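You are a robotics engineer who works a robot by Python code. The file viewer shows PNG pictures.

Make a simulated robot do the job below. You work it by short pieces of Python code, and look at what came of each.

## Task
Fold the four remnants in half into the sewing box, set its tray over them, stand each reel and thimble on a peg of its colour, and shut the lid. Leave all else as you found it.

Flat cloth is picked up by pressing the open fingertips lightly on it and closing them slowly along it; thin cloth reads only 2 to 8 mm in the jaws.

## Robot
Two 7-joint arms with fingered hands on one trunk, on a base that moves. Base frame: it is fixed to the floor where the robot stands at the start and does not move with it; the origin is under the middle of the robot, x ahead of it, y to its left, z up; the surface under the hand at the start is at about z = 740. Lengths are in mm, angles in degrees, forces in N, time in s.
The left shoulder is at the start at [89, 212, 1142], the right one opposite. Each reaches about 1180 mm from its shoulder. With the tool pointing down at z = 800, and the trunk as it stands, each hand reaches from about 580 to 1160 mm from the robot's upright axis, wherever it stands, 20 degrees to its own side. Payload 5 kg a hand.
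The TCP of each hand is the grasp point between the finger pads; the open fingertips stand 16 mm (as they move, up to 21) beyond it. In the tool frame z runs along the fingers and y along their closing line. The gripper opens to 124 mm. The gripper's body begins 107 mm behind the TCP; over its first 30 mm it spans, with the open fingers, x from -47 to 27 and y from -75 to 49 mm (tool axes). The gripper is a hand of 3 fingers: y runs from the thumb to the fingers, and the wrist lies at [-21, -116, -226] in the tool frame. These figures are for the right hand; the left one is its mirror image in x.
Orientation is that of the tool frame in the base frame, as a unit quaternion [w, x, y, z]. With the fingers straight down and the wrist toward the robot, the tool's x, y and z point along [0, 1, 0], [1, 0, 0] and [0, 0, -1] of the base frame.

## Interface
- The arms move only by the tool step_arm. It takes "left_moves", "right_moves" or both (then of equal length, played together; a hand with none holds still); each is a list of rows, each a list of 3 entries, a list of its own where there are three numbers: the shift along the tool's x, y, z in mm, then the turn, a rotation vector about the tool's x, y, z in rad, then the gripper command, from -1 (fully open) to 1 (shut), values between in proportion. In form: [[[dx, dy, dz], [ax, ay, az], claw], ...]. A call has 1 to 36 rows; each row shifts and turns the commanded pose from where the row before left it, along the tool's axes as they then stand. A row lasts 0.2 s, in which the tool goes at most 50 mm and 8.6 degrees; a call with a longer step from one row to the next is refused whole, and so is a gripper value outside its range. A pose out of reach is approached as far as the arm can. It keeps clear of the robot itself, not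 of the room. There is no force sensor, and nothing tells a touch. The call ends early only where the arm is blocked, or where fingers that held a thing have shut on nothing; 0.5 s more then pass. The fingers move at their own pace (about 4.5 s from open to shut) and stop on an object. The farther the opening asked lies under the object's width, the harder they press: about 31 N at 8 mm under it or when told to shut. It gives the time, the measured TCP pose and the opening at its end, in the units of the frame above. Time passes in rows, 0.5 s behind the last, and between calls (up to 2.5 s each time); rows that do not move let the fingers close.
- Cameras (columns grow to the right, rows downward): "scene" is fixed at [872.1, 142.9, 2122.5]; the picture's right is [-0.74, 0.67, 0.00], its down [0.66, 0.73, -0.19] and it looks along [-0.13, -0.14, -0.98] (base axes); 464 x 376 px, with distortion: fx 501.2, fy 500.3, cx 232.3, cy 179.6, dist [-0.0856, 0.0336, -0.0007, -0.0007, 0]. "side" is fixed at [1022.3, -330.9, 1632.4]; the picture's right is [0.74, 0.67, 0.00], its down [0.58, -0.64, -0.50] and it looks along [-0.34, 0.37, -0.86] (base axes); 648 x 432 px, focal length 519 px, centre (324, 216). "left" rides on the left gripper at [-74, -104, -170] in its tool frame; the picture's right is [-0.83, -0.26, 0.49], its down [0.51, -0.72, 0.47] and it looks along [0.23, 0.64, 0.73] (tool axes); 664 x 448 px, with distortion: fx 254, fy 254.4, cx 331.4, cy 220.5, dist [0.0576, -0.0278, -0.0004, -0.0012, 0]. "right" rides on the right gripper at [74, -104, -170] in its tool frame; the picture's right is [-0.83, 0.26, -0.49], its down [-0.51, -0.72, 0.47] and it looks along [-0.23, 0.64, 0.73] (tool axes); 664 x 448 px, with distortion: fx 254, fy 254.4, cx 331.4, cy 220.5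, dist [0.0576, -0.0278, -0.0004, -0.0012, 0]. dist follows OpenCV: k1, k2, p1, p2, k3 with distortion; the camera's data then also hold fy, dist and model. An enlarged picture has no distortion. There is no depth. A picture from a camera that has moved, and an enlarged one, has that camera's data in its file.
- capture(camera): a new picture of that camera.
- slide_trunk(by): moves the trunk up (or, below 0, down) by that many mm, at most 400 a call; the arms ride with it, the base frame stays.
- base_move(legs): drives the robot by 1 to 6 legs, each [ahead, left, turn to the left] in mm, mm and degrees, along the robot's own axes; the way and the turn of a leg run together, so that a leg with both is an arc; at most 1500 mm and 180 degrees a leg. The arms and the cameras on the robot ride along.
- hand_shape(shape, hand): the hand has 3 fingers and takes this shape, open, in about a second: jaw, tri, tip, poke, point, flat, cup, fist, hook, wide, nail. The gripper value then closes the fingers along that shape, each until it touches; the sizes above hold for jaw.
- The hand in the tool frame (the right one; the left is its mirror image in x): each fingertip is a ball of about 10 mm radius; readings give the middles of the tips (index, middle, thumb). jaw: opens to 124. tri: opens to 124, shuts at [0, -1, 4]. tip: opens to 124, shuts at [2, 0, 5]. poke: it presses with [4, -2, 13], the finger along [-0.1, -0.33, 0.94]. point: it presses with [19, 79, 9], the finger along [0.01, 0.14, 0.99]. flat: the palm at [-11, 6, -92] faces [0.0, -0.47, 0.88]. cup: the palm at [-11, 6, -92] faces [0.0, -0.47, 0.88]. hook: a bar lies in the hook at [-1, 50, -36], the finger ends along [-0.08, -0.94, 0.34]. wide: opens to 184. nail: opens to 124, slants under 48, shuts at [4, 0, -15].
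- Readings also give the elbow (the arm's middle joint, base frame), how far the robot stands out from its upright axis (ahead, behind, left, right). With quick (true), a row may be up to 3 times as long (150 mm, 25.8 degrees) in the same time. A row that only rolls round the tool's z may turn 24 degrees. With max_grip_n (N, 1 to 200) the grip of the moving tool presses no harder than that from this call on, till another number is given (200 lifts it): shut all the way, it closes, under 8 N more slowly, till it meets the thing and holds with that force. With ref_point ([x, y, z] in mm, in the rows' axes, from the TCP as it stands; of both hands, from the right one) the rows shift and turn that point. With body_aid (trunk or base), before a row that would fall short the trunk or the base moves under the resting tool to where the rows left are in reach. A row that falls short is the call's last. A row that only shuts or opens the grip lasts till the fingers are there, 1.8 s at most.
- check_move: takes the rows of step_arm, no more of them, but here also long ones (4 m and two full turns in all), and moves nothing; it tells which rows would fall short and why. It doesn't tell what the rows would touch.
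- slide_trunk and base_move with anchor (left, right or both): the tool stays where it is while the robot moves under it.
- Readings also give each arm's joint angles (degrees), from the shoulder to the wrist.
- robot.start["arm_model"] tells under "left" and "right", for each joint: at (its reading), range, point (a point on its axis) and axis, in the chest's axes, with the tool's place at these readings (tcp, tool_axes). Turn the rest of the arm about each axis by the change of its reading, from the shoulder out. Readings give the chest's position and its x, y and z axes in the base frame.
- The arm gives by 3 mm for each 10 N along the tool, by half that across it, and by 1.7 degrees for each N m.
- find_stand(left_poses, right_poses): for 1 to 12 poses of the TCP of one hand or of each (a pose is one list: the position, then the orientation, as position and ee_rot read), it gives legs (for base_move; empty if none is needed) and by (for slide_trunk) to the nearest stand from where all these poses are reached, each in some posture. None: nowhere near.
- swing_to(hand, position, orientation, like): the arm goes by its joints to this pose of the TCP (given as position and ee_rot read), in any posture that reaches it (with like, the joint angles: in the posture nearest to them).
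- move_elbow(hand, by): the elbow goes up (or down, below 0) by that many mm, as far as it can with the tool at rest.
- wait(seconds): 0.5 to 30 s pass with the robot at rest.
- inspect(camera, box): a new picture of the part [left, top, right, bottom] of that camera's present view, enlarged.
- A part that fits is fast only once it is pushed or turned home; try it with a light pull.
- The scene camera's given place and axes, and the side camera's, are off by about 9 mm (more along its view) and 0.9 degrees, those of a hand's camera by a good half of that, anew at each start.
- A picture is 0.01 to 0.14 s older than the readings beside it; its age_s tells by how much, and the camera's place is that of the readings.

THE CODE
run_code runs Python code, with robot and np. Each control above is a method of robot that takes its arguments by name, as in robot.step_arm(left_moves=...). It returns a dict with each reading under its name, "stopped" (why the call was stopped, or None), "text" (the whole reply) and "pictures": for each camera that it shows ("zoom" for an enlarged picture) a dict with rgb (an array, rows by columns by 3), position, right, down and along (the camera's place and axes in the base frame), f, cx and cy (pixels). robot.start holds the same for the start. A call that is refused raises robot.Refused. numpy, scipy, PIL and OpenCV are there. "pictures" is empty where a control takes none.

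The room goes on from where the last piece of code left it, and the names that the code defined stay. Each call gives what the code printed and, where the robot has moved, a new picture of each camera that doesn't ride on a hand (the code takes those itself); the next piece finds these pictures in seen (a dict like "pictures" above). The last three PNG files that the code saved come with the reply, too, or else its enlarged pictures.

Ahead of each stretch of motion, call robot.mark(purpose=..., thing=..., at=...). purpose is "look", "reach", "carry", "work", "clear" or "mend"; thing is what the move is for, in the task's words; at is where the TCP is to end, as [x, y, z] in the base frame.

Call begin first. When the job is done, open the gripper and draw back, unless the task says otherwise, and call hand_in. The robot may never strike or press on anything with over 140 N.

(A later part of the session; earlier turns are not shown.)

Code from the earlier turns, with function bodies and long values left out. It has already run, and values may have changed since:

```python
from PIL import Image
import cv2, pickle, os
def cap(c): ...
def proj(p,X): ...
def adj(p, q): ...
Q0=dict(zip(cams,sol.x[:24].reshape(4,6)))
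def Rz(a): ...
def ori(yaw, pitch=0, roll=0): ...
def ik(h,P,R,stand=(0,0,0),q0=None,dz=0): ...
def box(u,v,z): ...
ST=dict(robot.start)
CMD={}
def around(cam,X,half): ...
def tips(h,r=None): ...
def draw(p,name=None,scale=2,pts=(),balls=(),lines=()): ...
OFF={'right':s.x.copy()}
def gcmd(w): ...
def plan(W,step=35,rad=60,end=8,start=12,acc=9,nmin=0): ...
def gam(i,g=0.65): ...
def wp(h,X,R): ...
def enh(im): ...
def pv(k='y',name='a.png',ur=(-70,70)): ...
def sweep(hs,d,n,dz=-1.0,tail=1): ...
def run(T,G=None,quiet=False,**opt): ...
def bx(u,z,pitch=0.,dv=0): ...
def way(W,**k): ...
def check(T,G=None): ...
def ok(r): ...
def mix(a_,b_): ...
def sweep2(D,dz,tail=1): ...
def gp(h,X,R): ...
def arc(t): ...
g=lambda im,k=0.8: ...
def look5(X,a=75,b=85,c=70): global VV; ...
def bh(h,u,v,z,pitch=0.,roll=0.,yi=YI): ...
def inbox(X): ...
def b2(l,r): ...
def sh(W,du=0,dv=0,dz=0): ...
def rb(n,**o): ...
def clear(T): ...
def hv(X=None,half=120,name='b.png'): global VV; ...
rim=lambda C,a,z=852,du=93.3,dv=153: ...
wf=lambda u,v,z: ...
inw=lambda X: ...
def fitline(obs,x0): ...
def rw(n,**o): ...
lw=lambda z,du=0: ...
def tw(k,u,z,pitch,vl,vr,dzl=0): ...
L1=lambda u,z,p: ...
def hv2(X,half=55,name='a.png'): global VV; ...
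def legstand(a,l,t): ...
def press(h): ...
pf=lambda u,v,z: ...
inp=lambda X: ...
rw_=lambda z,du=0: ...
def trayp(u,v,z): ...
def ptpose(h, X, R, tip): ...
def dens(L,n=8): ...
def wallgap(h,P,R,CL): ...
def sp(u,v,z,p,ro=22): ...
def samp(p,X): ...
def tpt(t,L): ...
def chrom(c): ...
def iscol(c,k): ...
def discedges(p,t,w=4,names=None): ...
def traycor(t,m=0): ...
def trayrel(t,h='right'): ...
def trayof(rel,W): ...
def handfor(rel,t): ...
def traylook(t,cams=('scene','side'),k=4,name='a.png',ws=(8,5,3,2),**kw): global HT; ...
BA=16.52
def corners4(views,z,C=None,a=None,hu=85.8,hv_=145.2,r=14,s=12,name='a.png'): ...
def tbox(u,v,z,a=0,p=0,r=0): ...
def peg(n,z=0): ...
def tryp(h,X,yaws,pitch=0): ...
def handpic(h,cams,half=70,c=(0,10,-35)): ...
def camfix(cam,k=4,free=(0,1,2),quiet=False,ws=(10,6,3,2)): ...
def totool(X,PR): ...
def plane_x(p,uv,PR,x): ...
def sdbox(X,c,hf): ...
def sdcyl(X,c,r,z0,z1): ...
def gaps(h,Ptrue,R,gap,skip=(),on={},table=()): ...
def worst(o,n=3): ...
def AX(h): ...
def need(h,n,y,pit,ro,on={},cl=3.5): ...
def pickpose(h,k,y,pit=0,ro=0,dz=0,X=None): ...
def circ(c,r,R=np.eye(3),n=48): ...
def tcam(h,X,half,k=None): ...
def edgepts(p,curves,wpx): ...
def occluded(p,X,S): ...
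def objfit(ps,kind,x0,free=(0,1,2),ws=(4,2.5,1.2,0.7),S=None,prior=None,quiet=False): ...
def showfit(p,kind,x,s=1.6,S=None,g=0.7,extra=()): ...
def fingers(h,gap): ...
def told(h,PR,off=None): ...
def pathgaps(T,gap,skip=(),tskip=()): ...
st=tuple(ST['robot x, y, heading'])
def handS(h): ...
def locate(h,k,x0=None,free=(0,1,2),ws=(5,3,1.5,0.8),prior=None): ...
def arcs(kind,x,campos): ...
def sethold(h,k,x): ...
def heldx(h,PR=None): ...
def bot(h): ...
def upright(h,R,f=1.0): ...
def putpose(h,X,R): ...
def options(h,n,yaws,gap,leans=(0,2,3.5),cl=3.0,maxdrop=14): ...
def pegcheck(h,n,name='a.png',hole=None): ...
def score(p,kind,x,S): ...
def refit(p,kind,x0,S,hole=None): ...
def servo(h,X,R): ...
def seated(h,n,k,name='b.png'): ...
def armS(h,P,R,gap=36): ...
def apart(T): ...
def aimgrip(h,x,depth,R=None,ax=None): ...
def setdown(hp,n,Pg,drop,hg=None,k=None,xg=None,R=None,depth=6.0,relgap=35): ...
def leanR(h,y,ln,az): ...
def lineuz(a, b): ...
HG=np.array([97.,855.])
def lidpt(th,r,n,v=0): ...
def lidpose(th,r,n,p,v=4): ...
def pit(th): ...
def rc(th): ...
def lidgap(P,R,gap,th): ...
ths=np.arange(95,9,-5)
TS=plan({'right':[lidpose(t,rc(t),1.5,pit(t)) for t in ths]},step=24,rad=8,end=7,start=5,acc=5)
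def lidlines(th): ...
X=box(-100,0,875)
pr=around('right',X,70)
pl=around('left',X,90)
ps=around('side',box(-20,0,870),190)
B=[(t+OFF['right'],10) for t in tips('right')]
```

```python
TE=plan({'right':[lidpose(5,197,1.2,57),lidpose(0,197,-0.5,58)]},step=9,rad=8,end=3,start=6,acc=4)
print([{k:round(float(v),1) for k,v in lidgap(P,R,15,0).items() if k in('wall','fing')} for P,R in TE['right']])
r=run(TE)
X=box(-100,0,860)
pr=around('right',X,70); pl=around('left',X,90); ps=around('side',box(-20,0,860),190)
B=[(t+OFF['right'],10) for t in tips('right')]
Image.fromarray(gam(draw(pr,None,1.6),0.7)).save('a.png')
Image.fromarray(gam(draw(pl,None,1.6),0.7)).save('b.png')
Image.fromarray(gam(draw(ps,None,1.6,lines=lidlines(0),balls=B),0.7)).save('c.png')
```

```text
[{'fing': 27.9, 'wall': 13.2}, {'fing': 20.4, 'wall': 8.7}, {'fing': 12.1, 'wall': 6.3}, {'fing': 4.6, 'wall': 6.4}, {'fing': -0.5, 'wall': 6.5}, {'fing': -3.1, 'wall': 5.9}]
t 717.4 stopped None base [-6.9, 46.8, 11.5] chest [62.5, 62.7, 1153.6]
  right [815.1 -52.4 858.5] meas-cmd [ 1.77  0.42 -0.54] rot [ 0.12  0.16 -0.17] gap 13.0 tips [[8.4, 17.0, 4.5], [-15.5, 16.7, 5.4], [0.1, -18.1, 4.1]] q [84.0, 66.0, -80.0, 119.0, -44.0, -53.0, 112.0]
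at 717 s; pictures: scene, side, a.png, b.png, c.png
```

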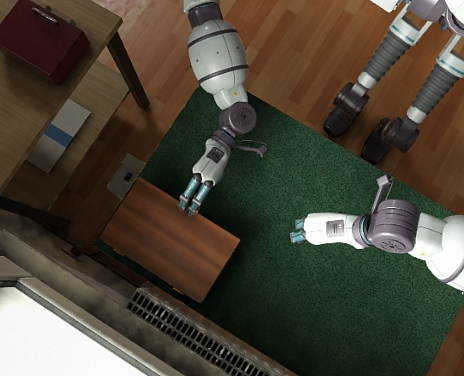

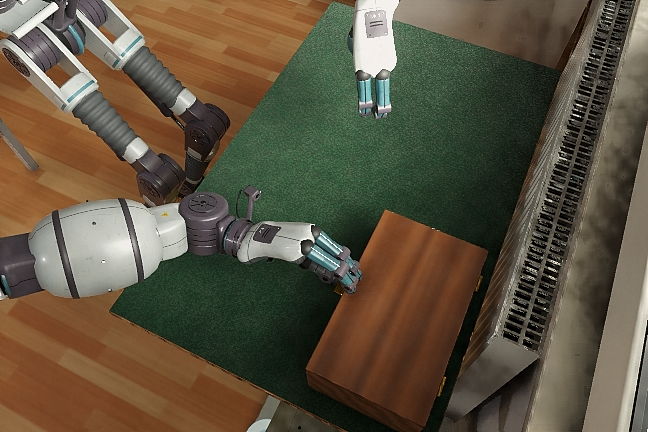

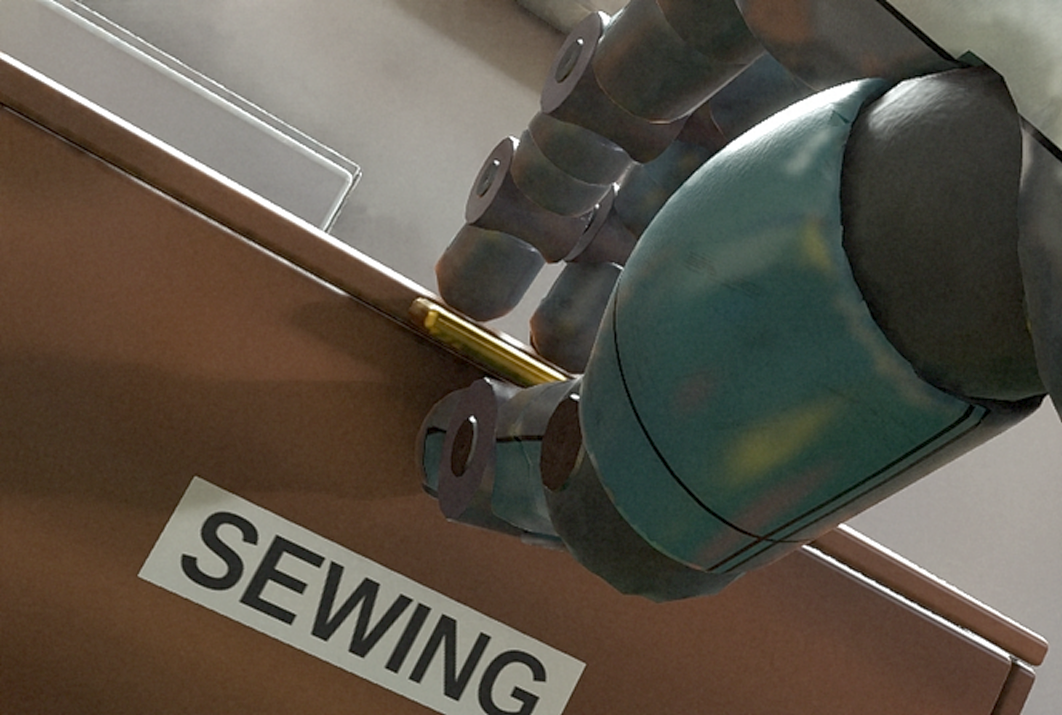

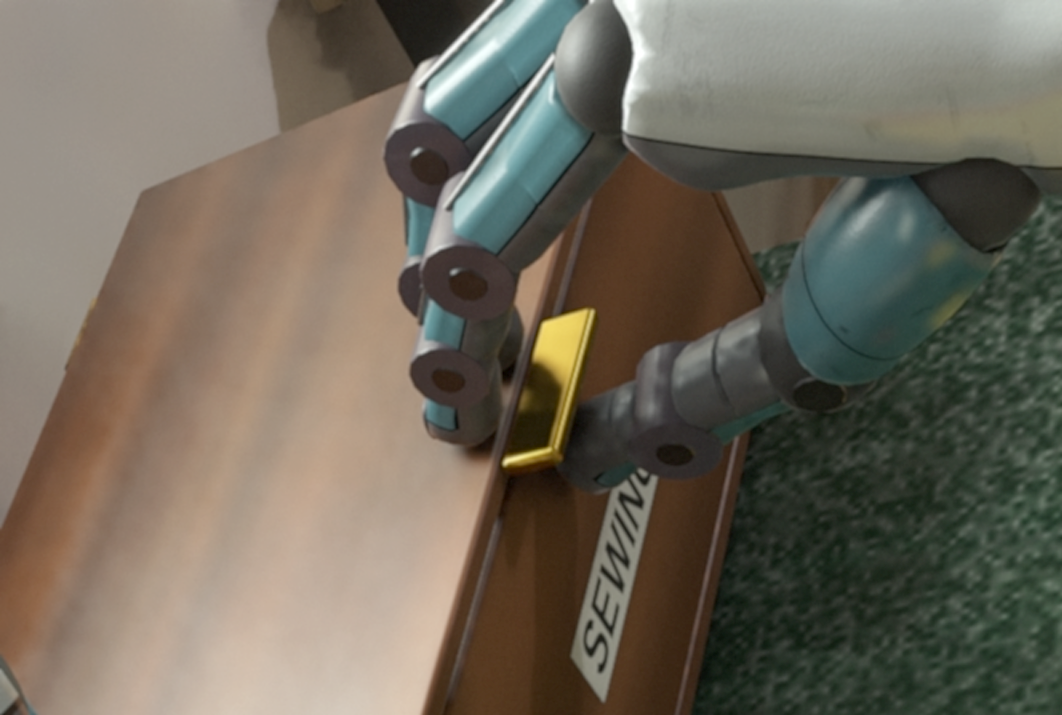

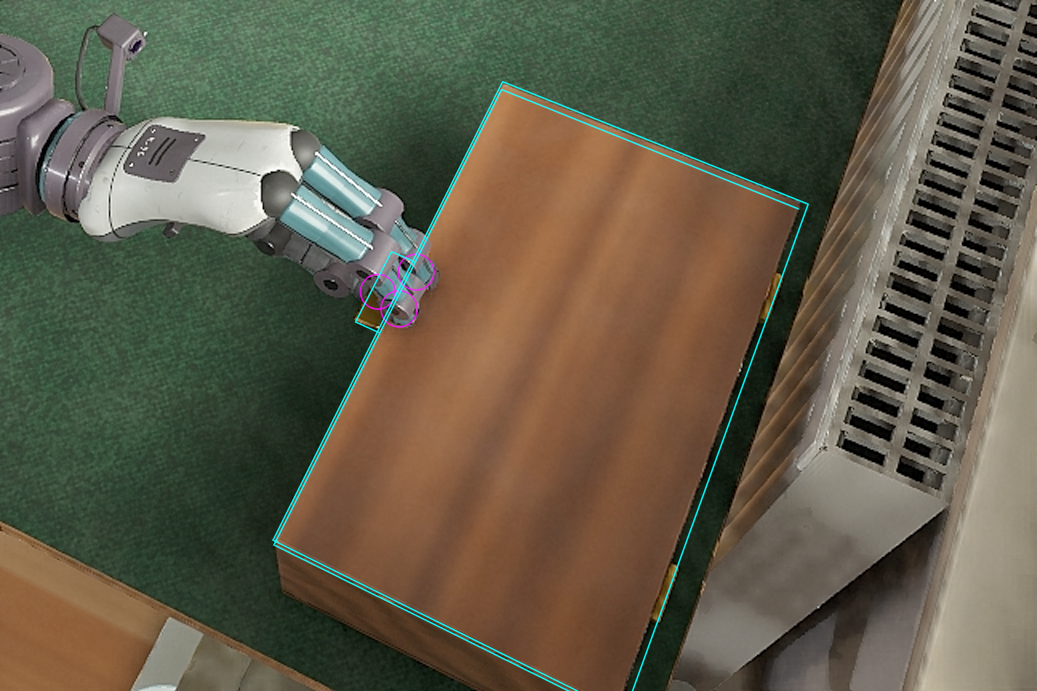

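```python
P,R=CMD['right']; U=Rz(BA)@np.array([1.,0,0])
TW=plan({'right':[(P-U*38+[0,0,4],R),wp('right',box(-215,-20,985),ori(BA,38))]},step=26,rad=18,end=8,start=8,acc=7)
n=len(TW['right']); gp=np.minimum(124,15+27*0.2*np.arange(n))
for (P_,R_),g in zip(TW['right'],gp): print(inbox(P_+OFF['right']).round(0),round(g),{k:round(float(v)) for k,v in lidgap(P_,R_,min(g,60),0).items() if k in('wall','fing','thumb','table')})
TW['left']=[CMD['left']]*n
r=check(TW); apart(TW)
```

```text
[-110.    4.  858.] 15 {'thumb': 6, 'fing': -2, 'wall': 7, 'table': 87}
[-123.    4.  859.] 20 {'thumb': 17, 'fing': 3, 'wall': 15, 'table': 88}
[-140.    3.  865.] 26 {'thumb': 33, 'fing': 17, 'wall': 32, 'table': 94}
[-154.   -0.  883.] 31 {'thumb': 49, 'fing': 40, 'wall': 54, 'table': 111}
[-167.   -4.  904.] 37 {'thumb': 67, 'fing': 63, 'wall': 77, 'table': 130}
[-179.   -8.  924.] 42 {'thumb': 88, 'fing': 87, 'wall': 100, 'table': 150}
[-190.  -12.  944.] 47 {'thumb': 110, 'fing': 108, 'wall': 121, 'table': 168}
[-200.  -15.  959.] 53 {'thumb': 129, 'fing': 126, 'wall': 139, 'table': 184}
[-207.  -17.  972.] 58 {'thumb': 143, 'fing': 139, 'wall': 152, 'table': 195}
[-212.  -19.  980.] 64 {'thumb': 154, 'fing': 148, 'wall': 161, 'table': 204}
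[-215.  -20.  985.] 69 {'thumb': 159, 'fing': 154, 'wall': 166, 'table': 209}
11 rows: every row is in reach

apart [202, 208, 210, 213, 217, 224, 227, 231, 234, 237, 238] joint margin 4
at 717 s; pictures: scene, side
```

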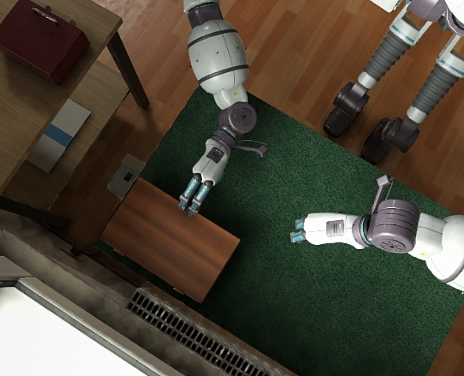

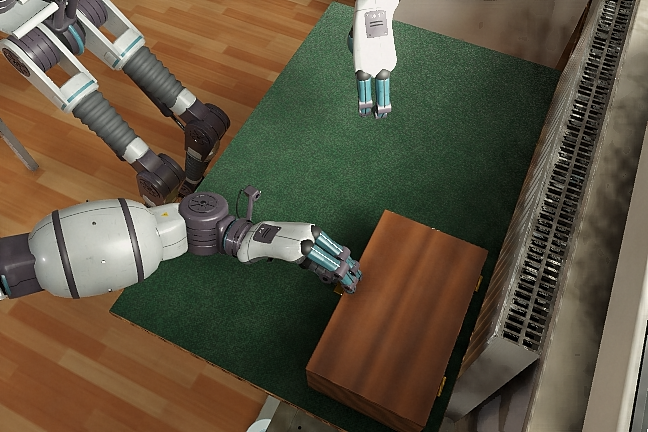

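```python
TW=plan({'right':[(P-U*34+[0,0,7],R),wp('right',box(-180,0,985),ori(BA,34))]},step=24,rad=16,end=8,start=6,acc=6)
n=len(TW['right']); TW['left']=[CMD['left']]*n
r=check(TW); apart(TW)
if ok(r):
    robot.mark(purpose='clear',thing='lid',at=[float(x) for x in TW['right'][-1][0]])
    r=run(TW,{'right':-1.0,'left':-1.0})
    X=box(-60,0,840)
    pr=around('right',X,190); pl=around('left',X,190); ps=around('side',box(0,0,840),190)
    Image.fromarray(gam(draw(pr,None,1.6),0.7)).save('a.png')
    Image.fromarray(gam(draw(pl,None,1.6),0.7)).save('b.png')
    Image.fromarray(gam(draw(ps,None,1.6,lines=lidlines(0)),0.7)).save('c.png')
```

```text
11 rows: every row is in reach

apart [202, 206, 209, 208, 207, 206, 207, 205, 204, 205, 206] joint margin 8
t 720.0 stopped None base [-6.9, 46.8, 11.5] chest [62.9, 62.5, 1153.0]
  right [742.  -77.3 986.2] meas-cmd [ 1.23  1.22 -0.8 ] rot [ 0.06  0.12 -0.09] gap 120.4 tips [[8.9, 70.9, 3.2], [-15.9, 72.4, 5.0], [0.0, -71.8, 2.0]] q [104.0, 77.0, -74.0, 136.0, 19.0, -56.0, 75.0]
  left [635.8 197.2 949.1] meas-cmd [ 0.71 -0.41 -0.9 ] rot [-0.04  0.06 -0.05] gap 117.8 tips [[-8.2, 68.7, 4.6], [15.3, 71.4, 4.6], [-0.1, -73.0, 2.4]] q [126.0, 46.0, -88.0, 120.0, 77.0, -60.0, 27.0]
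at 720 s; pictures: scene, side, a.png, b.png, c.png
```

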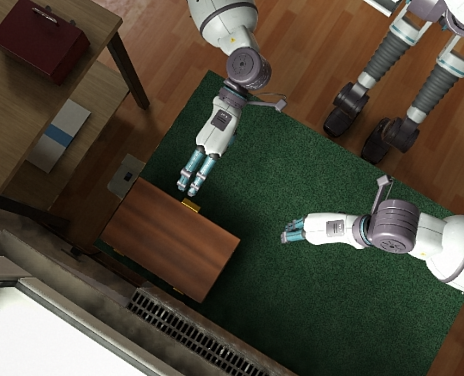

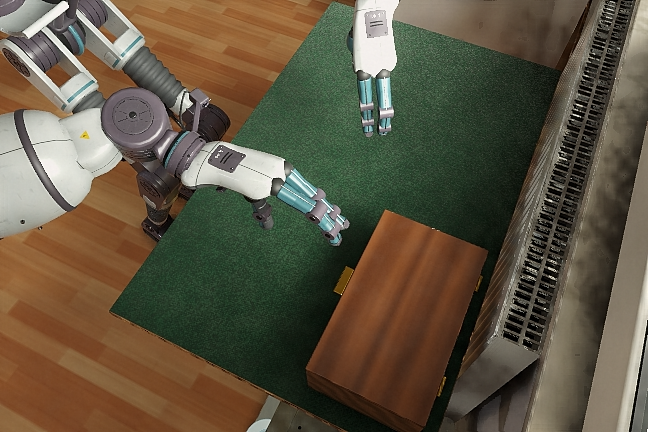

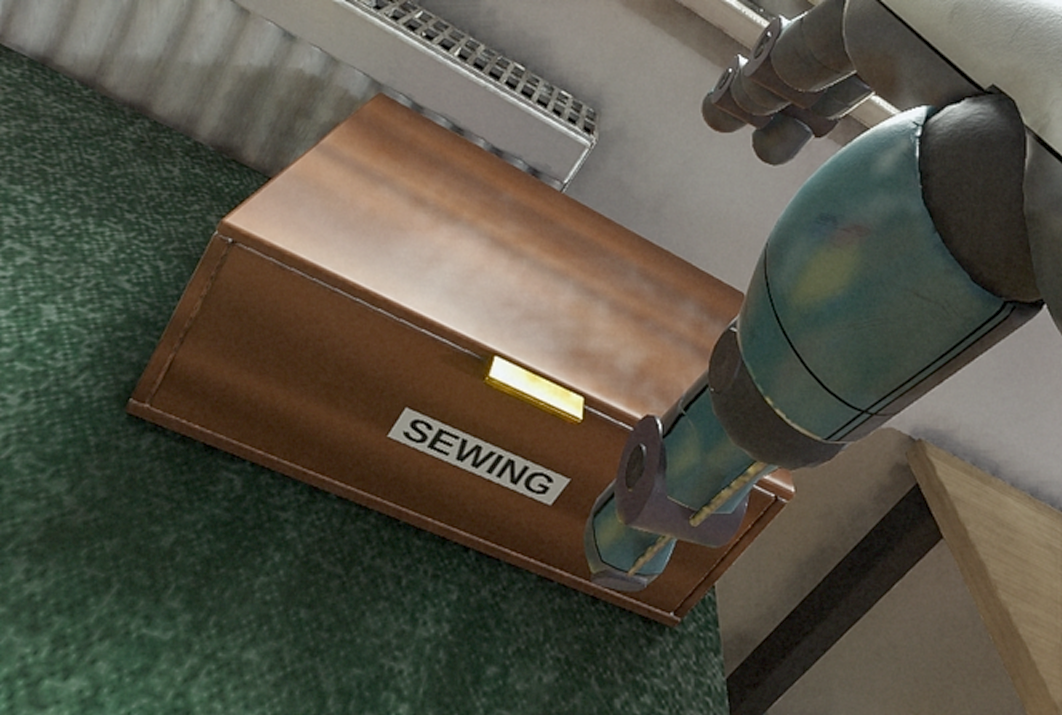

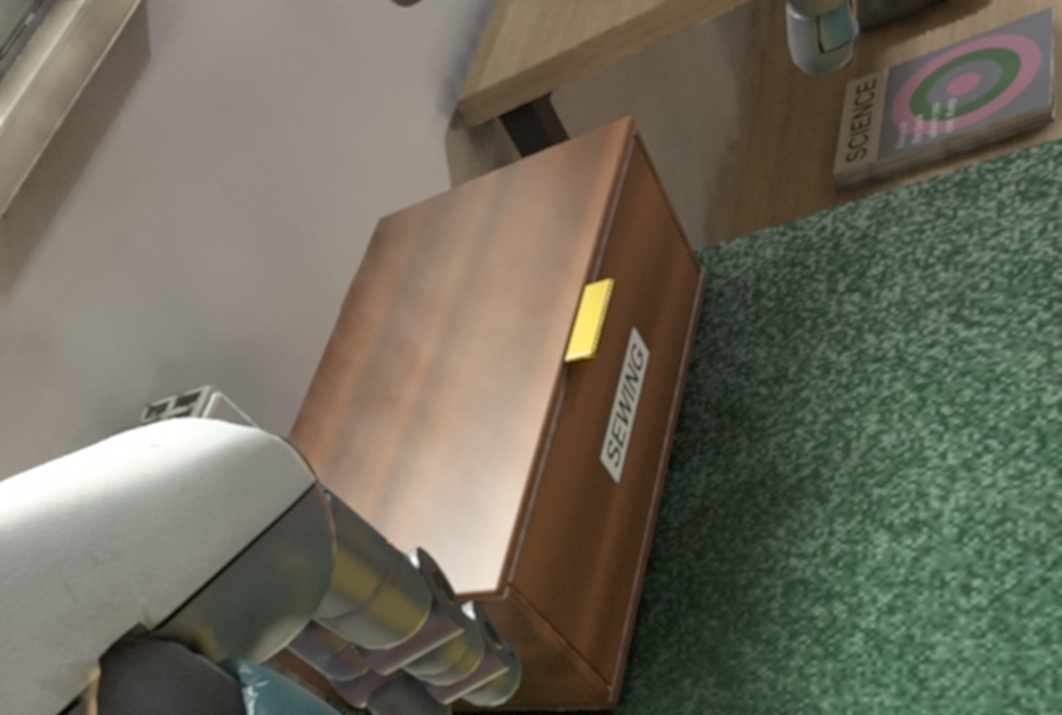

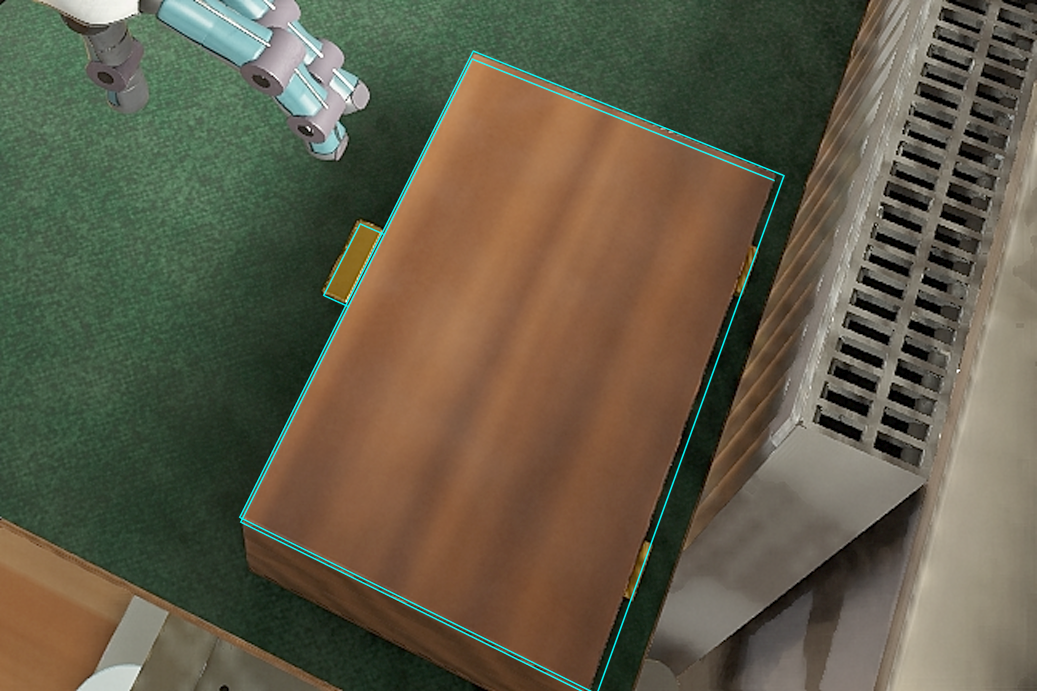

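```python
for cam,nm,s in(('scene','a.png',1.7),('side','b.png',1.25)):
    a=np.asarray(robot.start['pictures'][cam]['rgb']).astype(np.uint8); b=np.asarray(robot.capture(camera=cam)['pictures'][cam]['rgb']).astype(np.uint8)
    Image.fromarray(gam(cv2.resize(np.hstack([a,b]),None,fx=s,fy=s,interpolation=cv2.INTER_CUBIC),0.75)).save(nm)
```

```text
at 723 s; pictures: a.png, b.png
```

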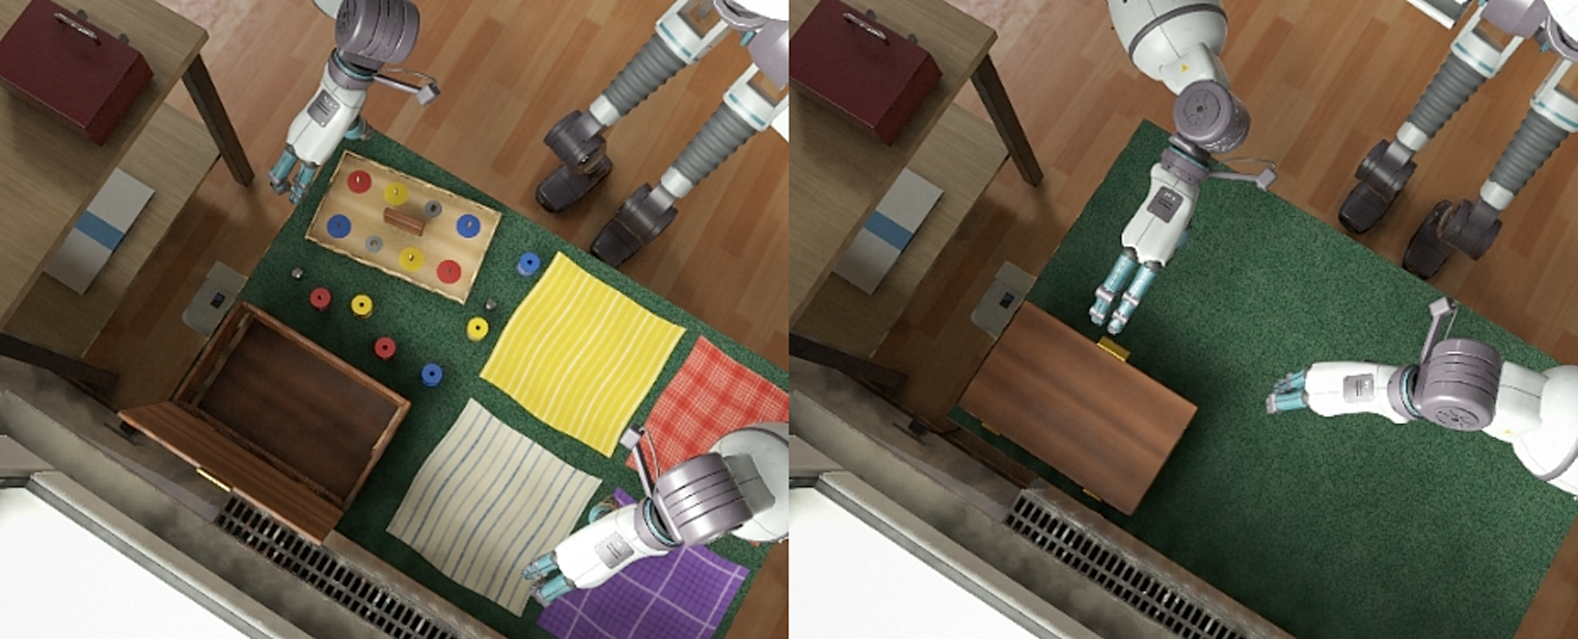

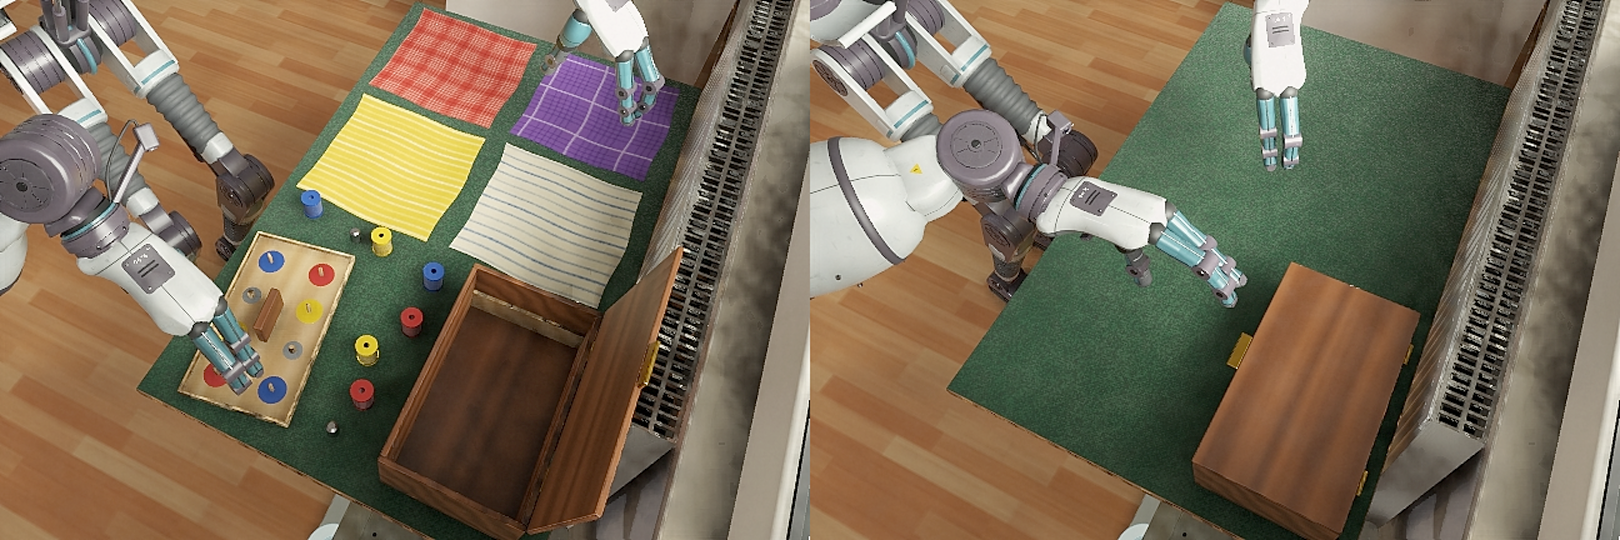

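Request:
hand_in()

```text
Handed in.
```

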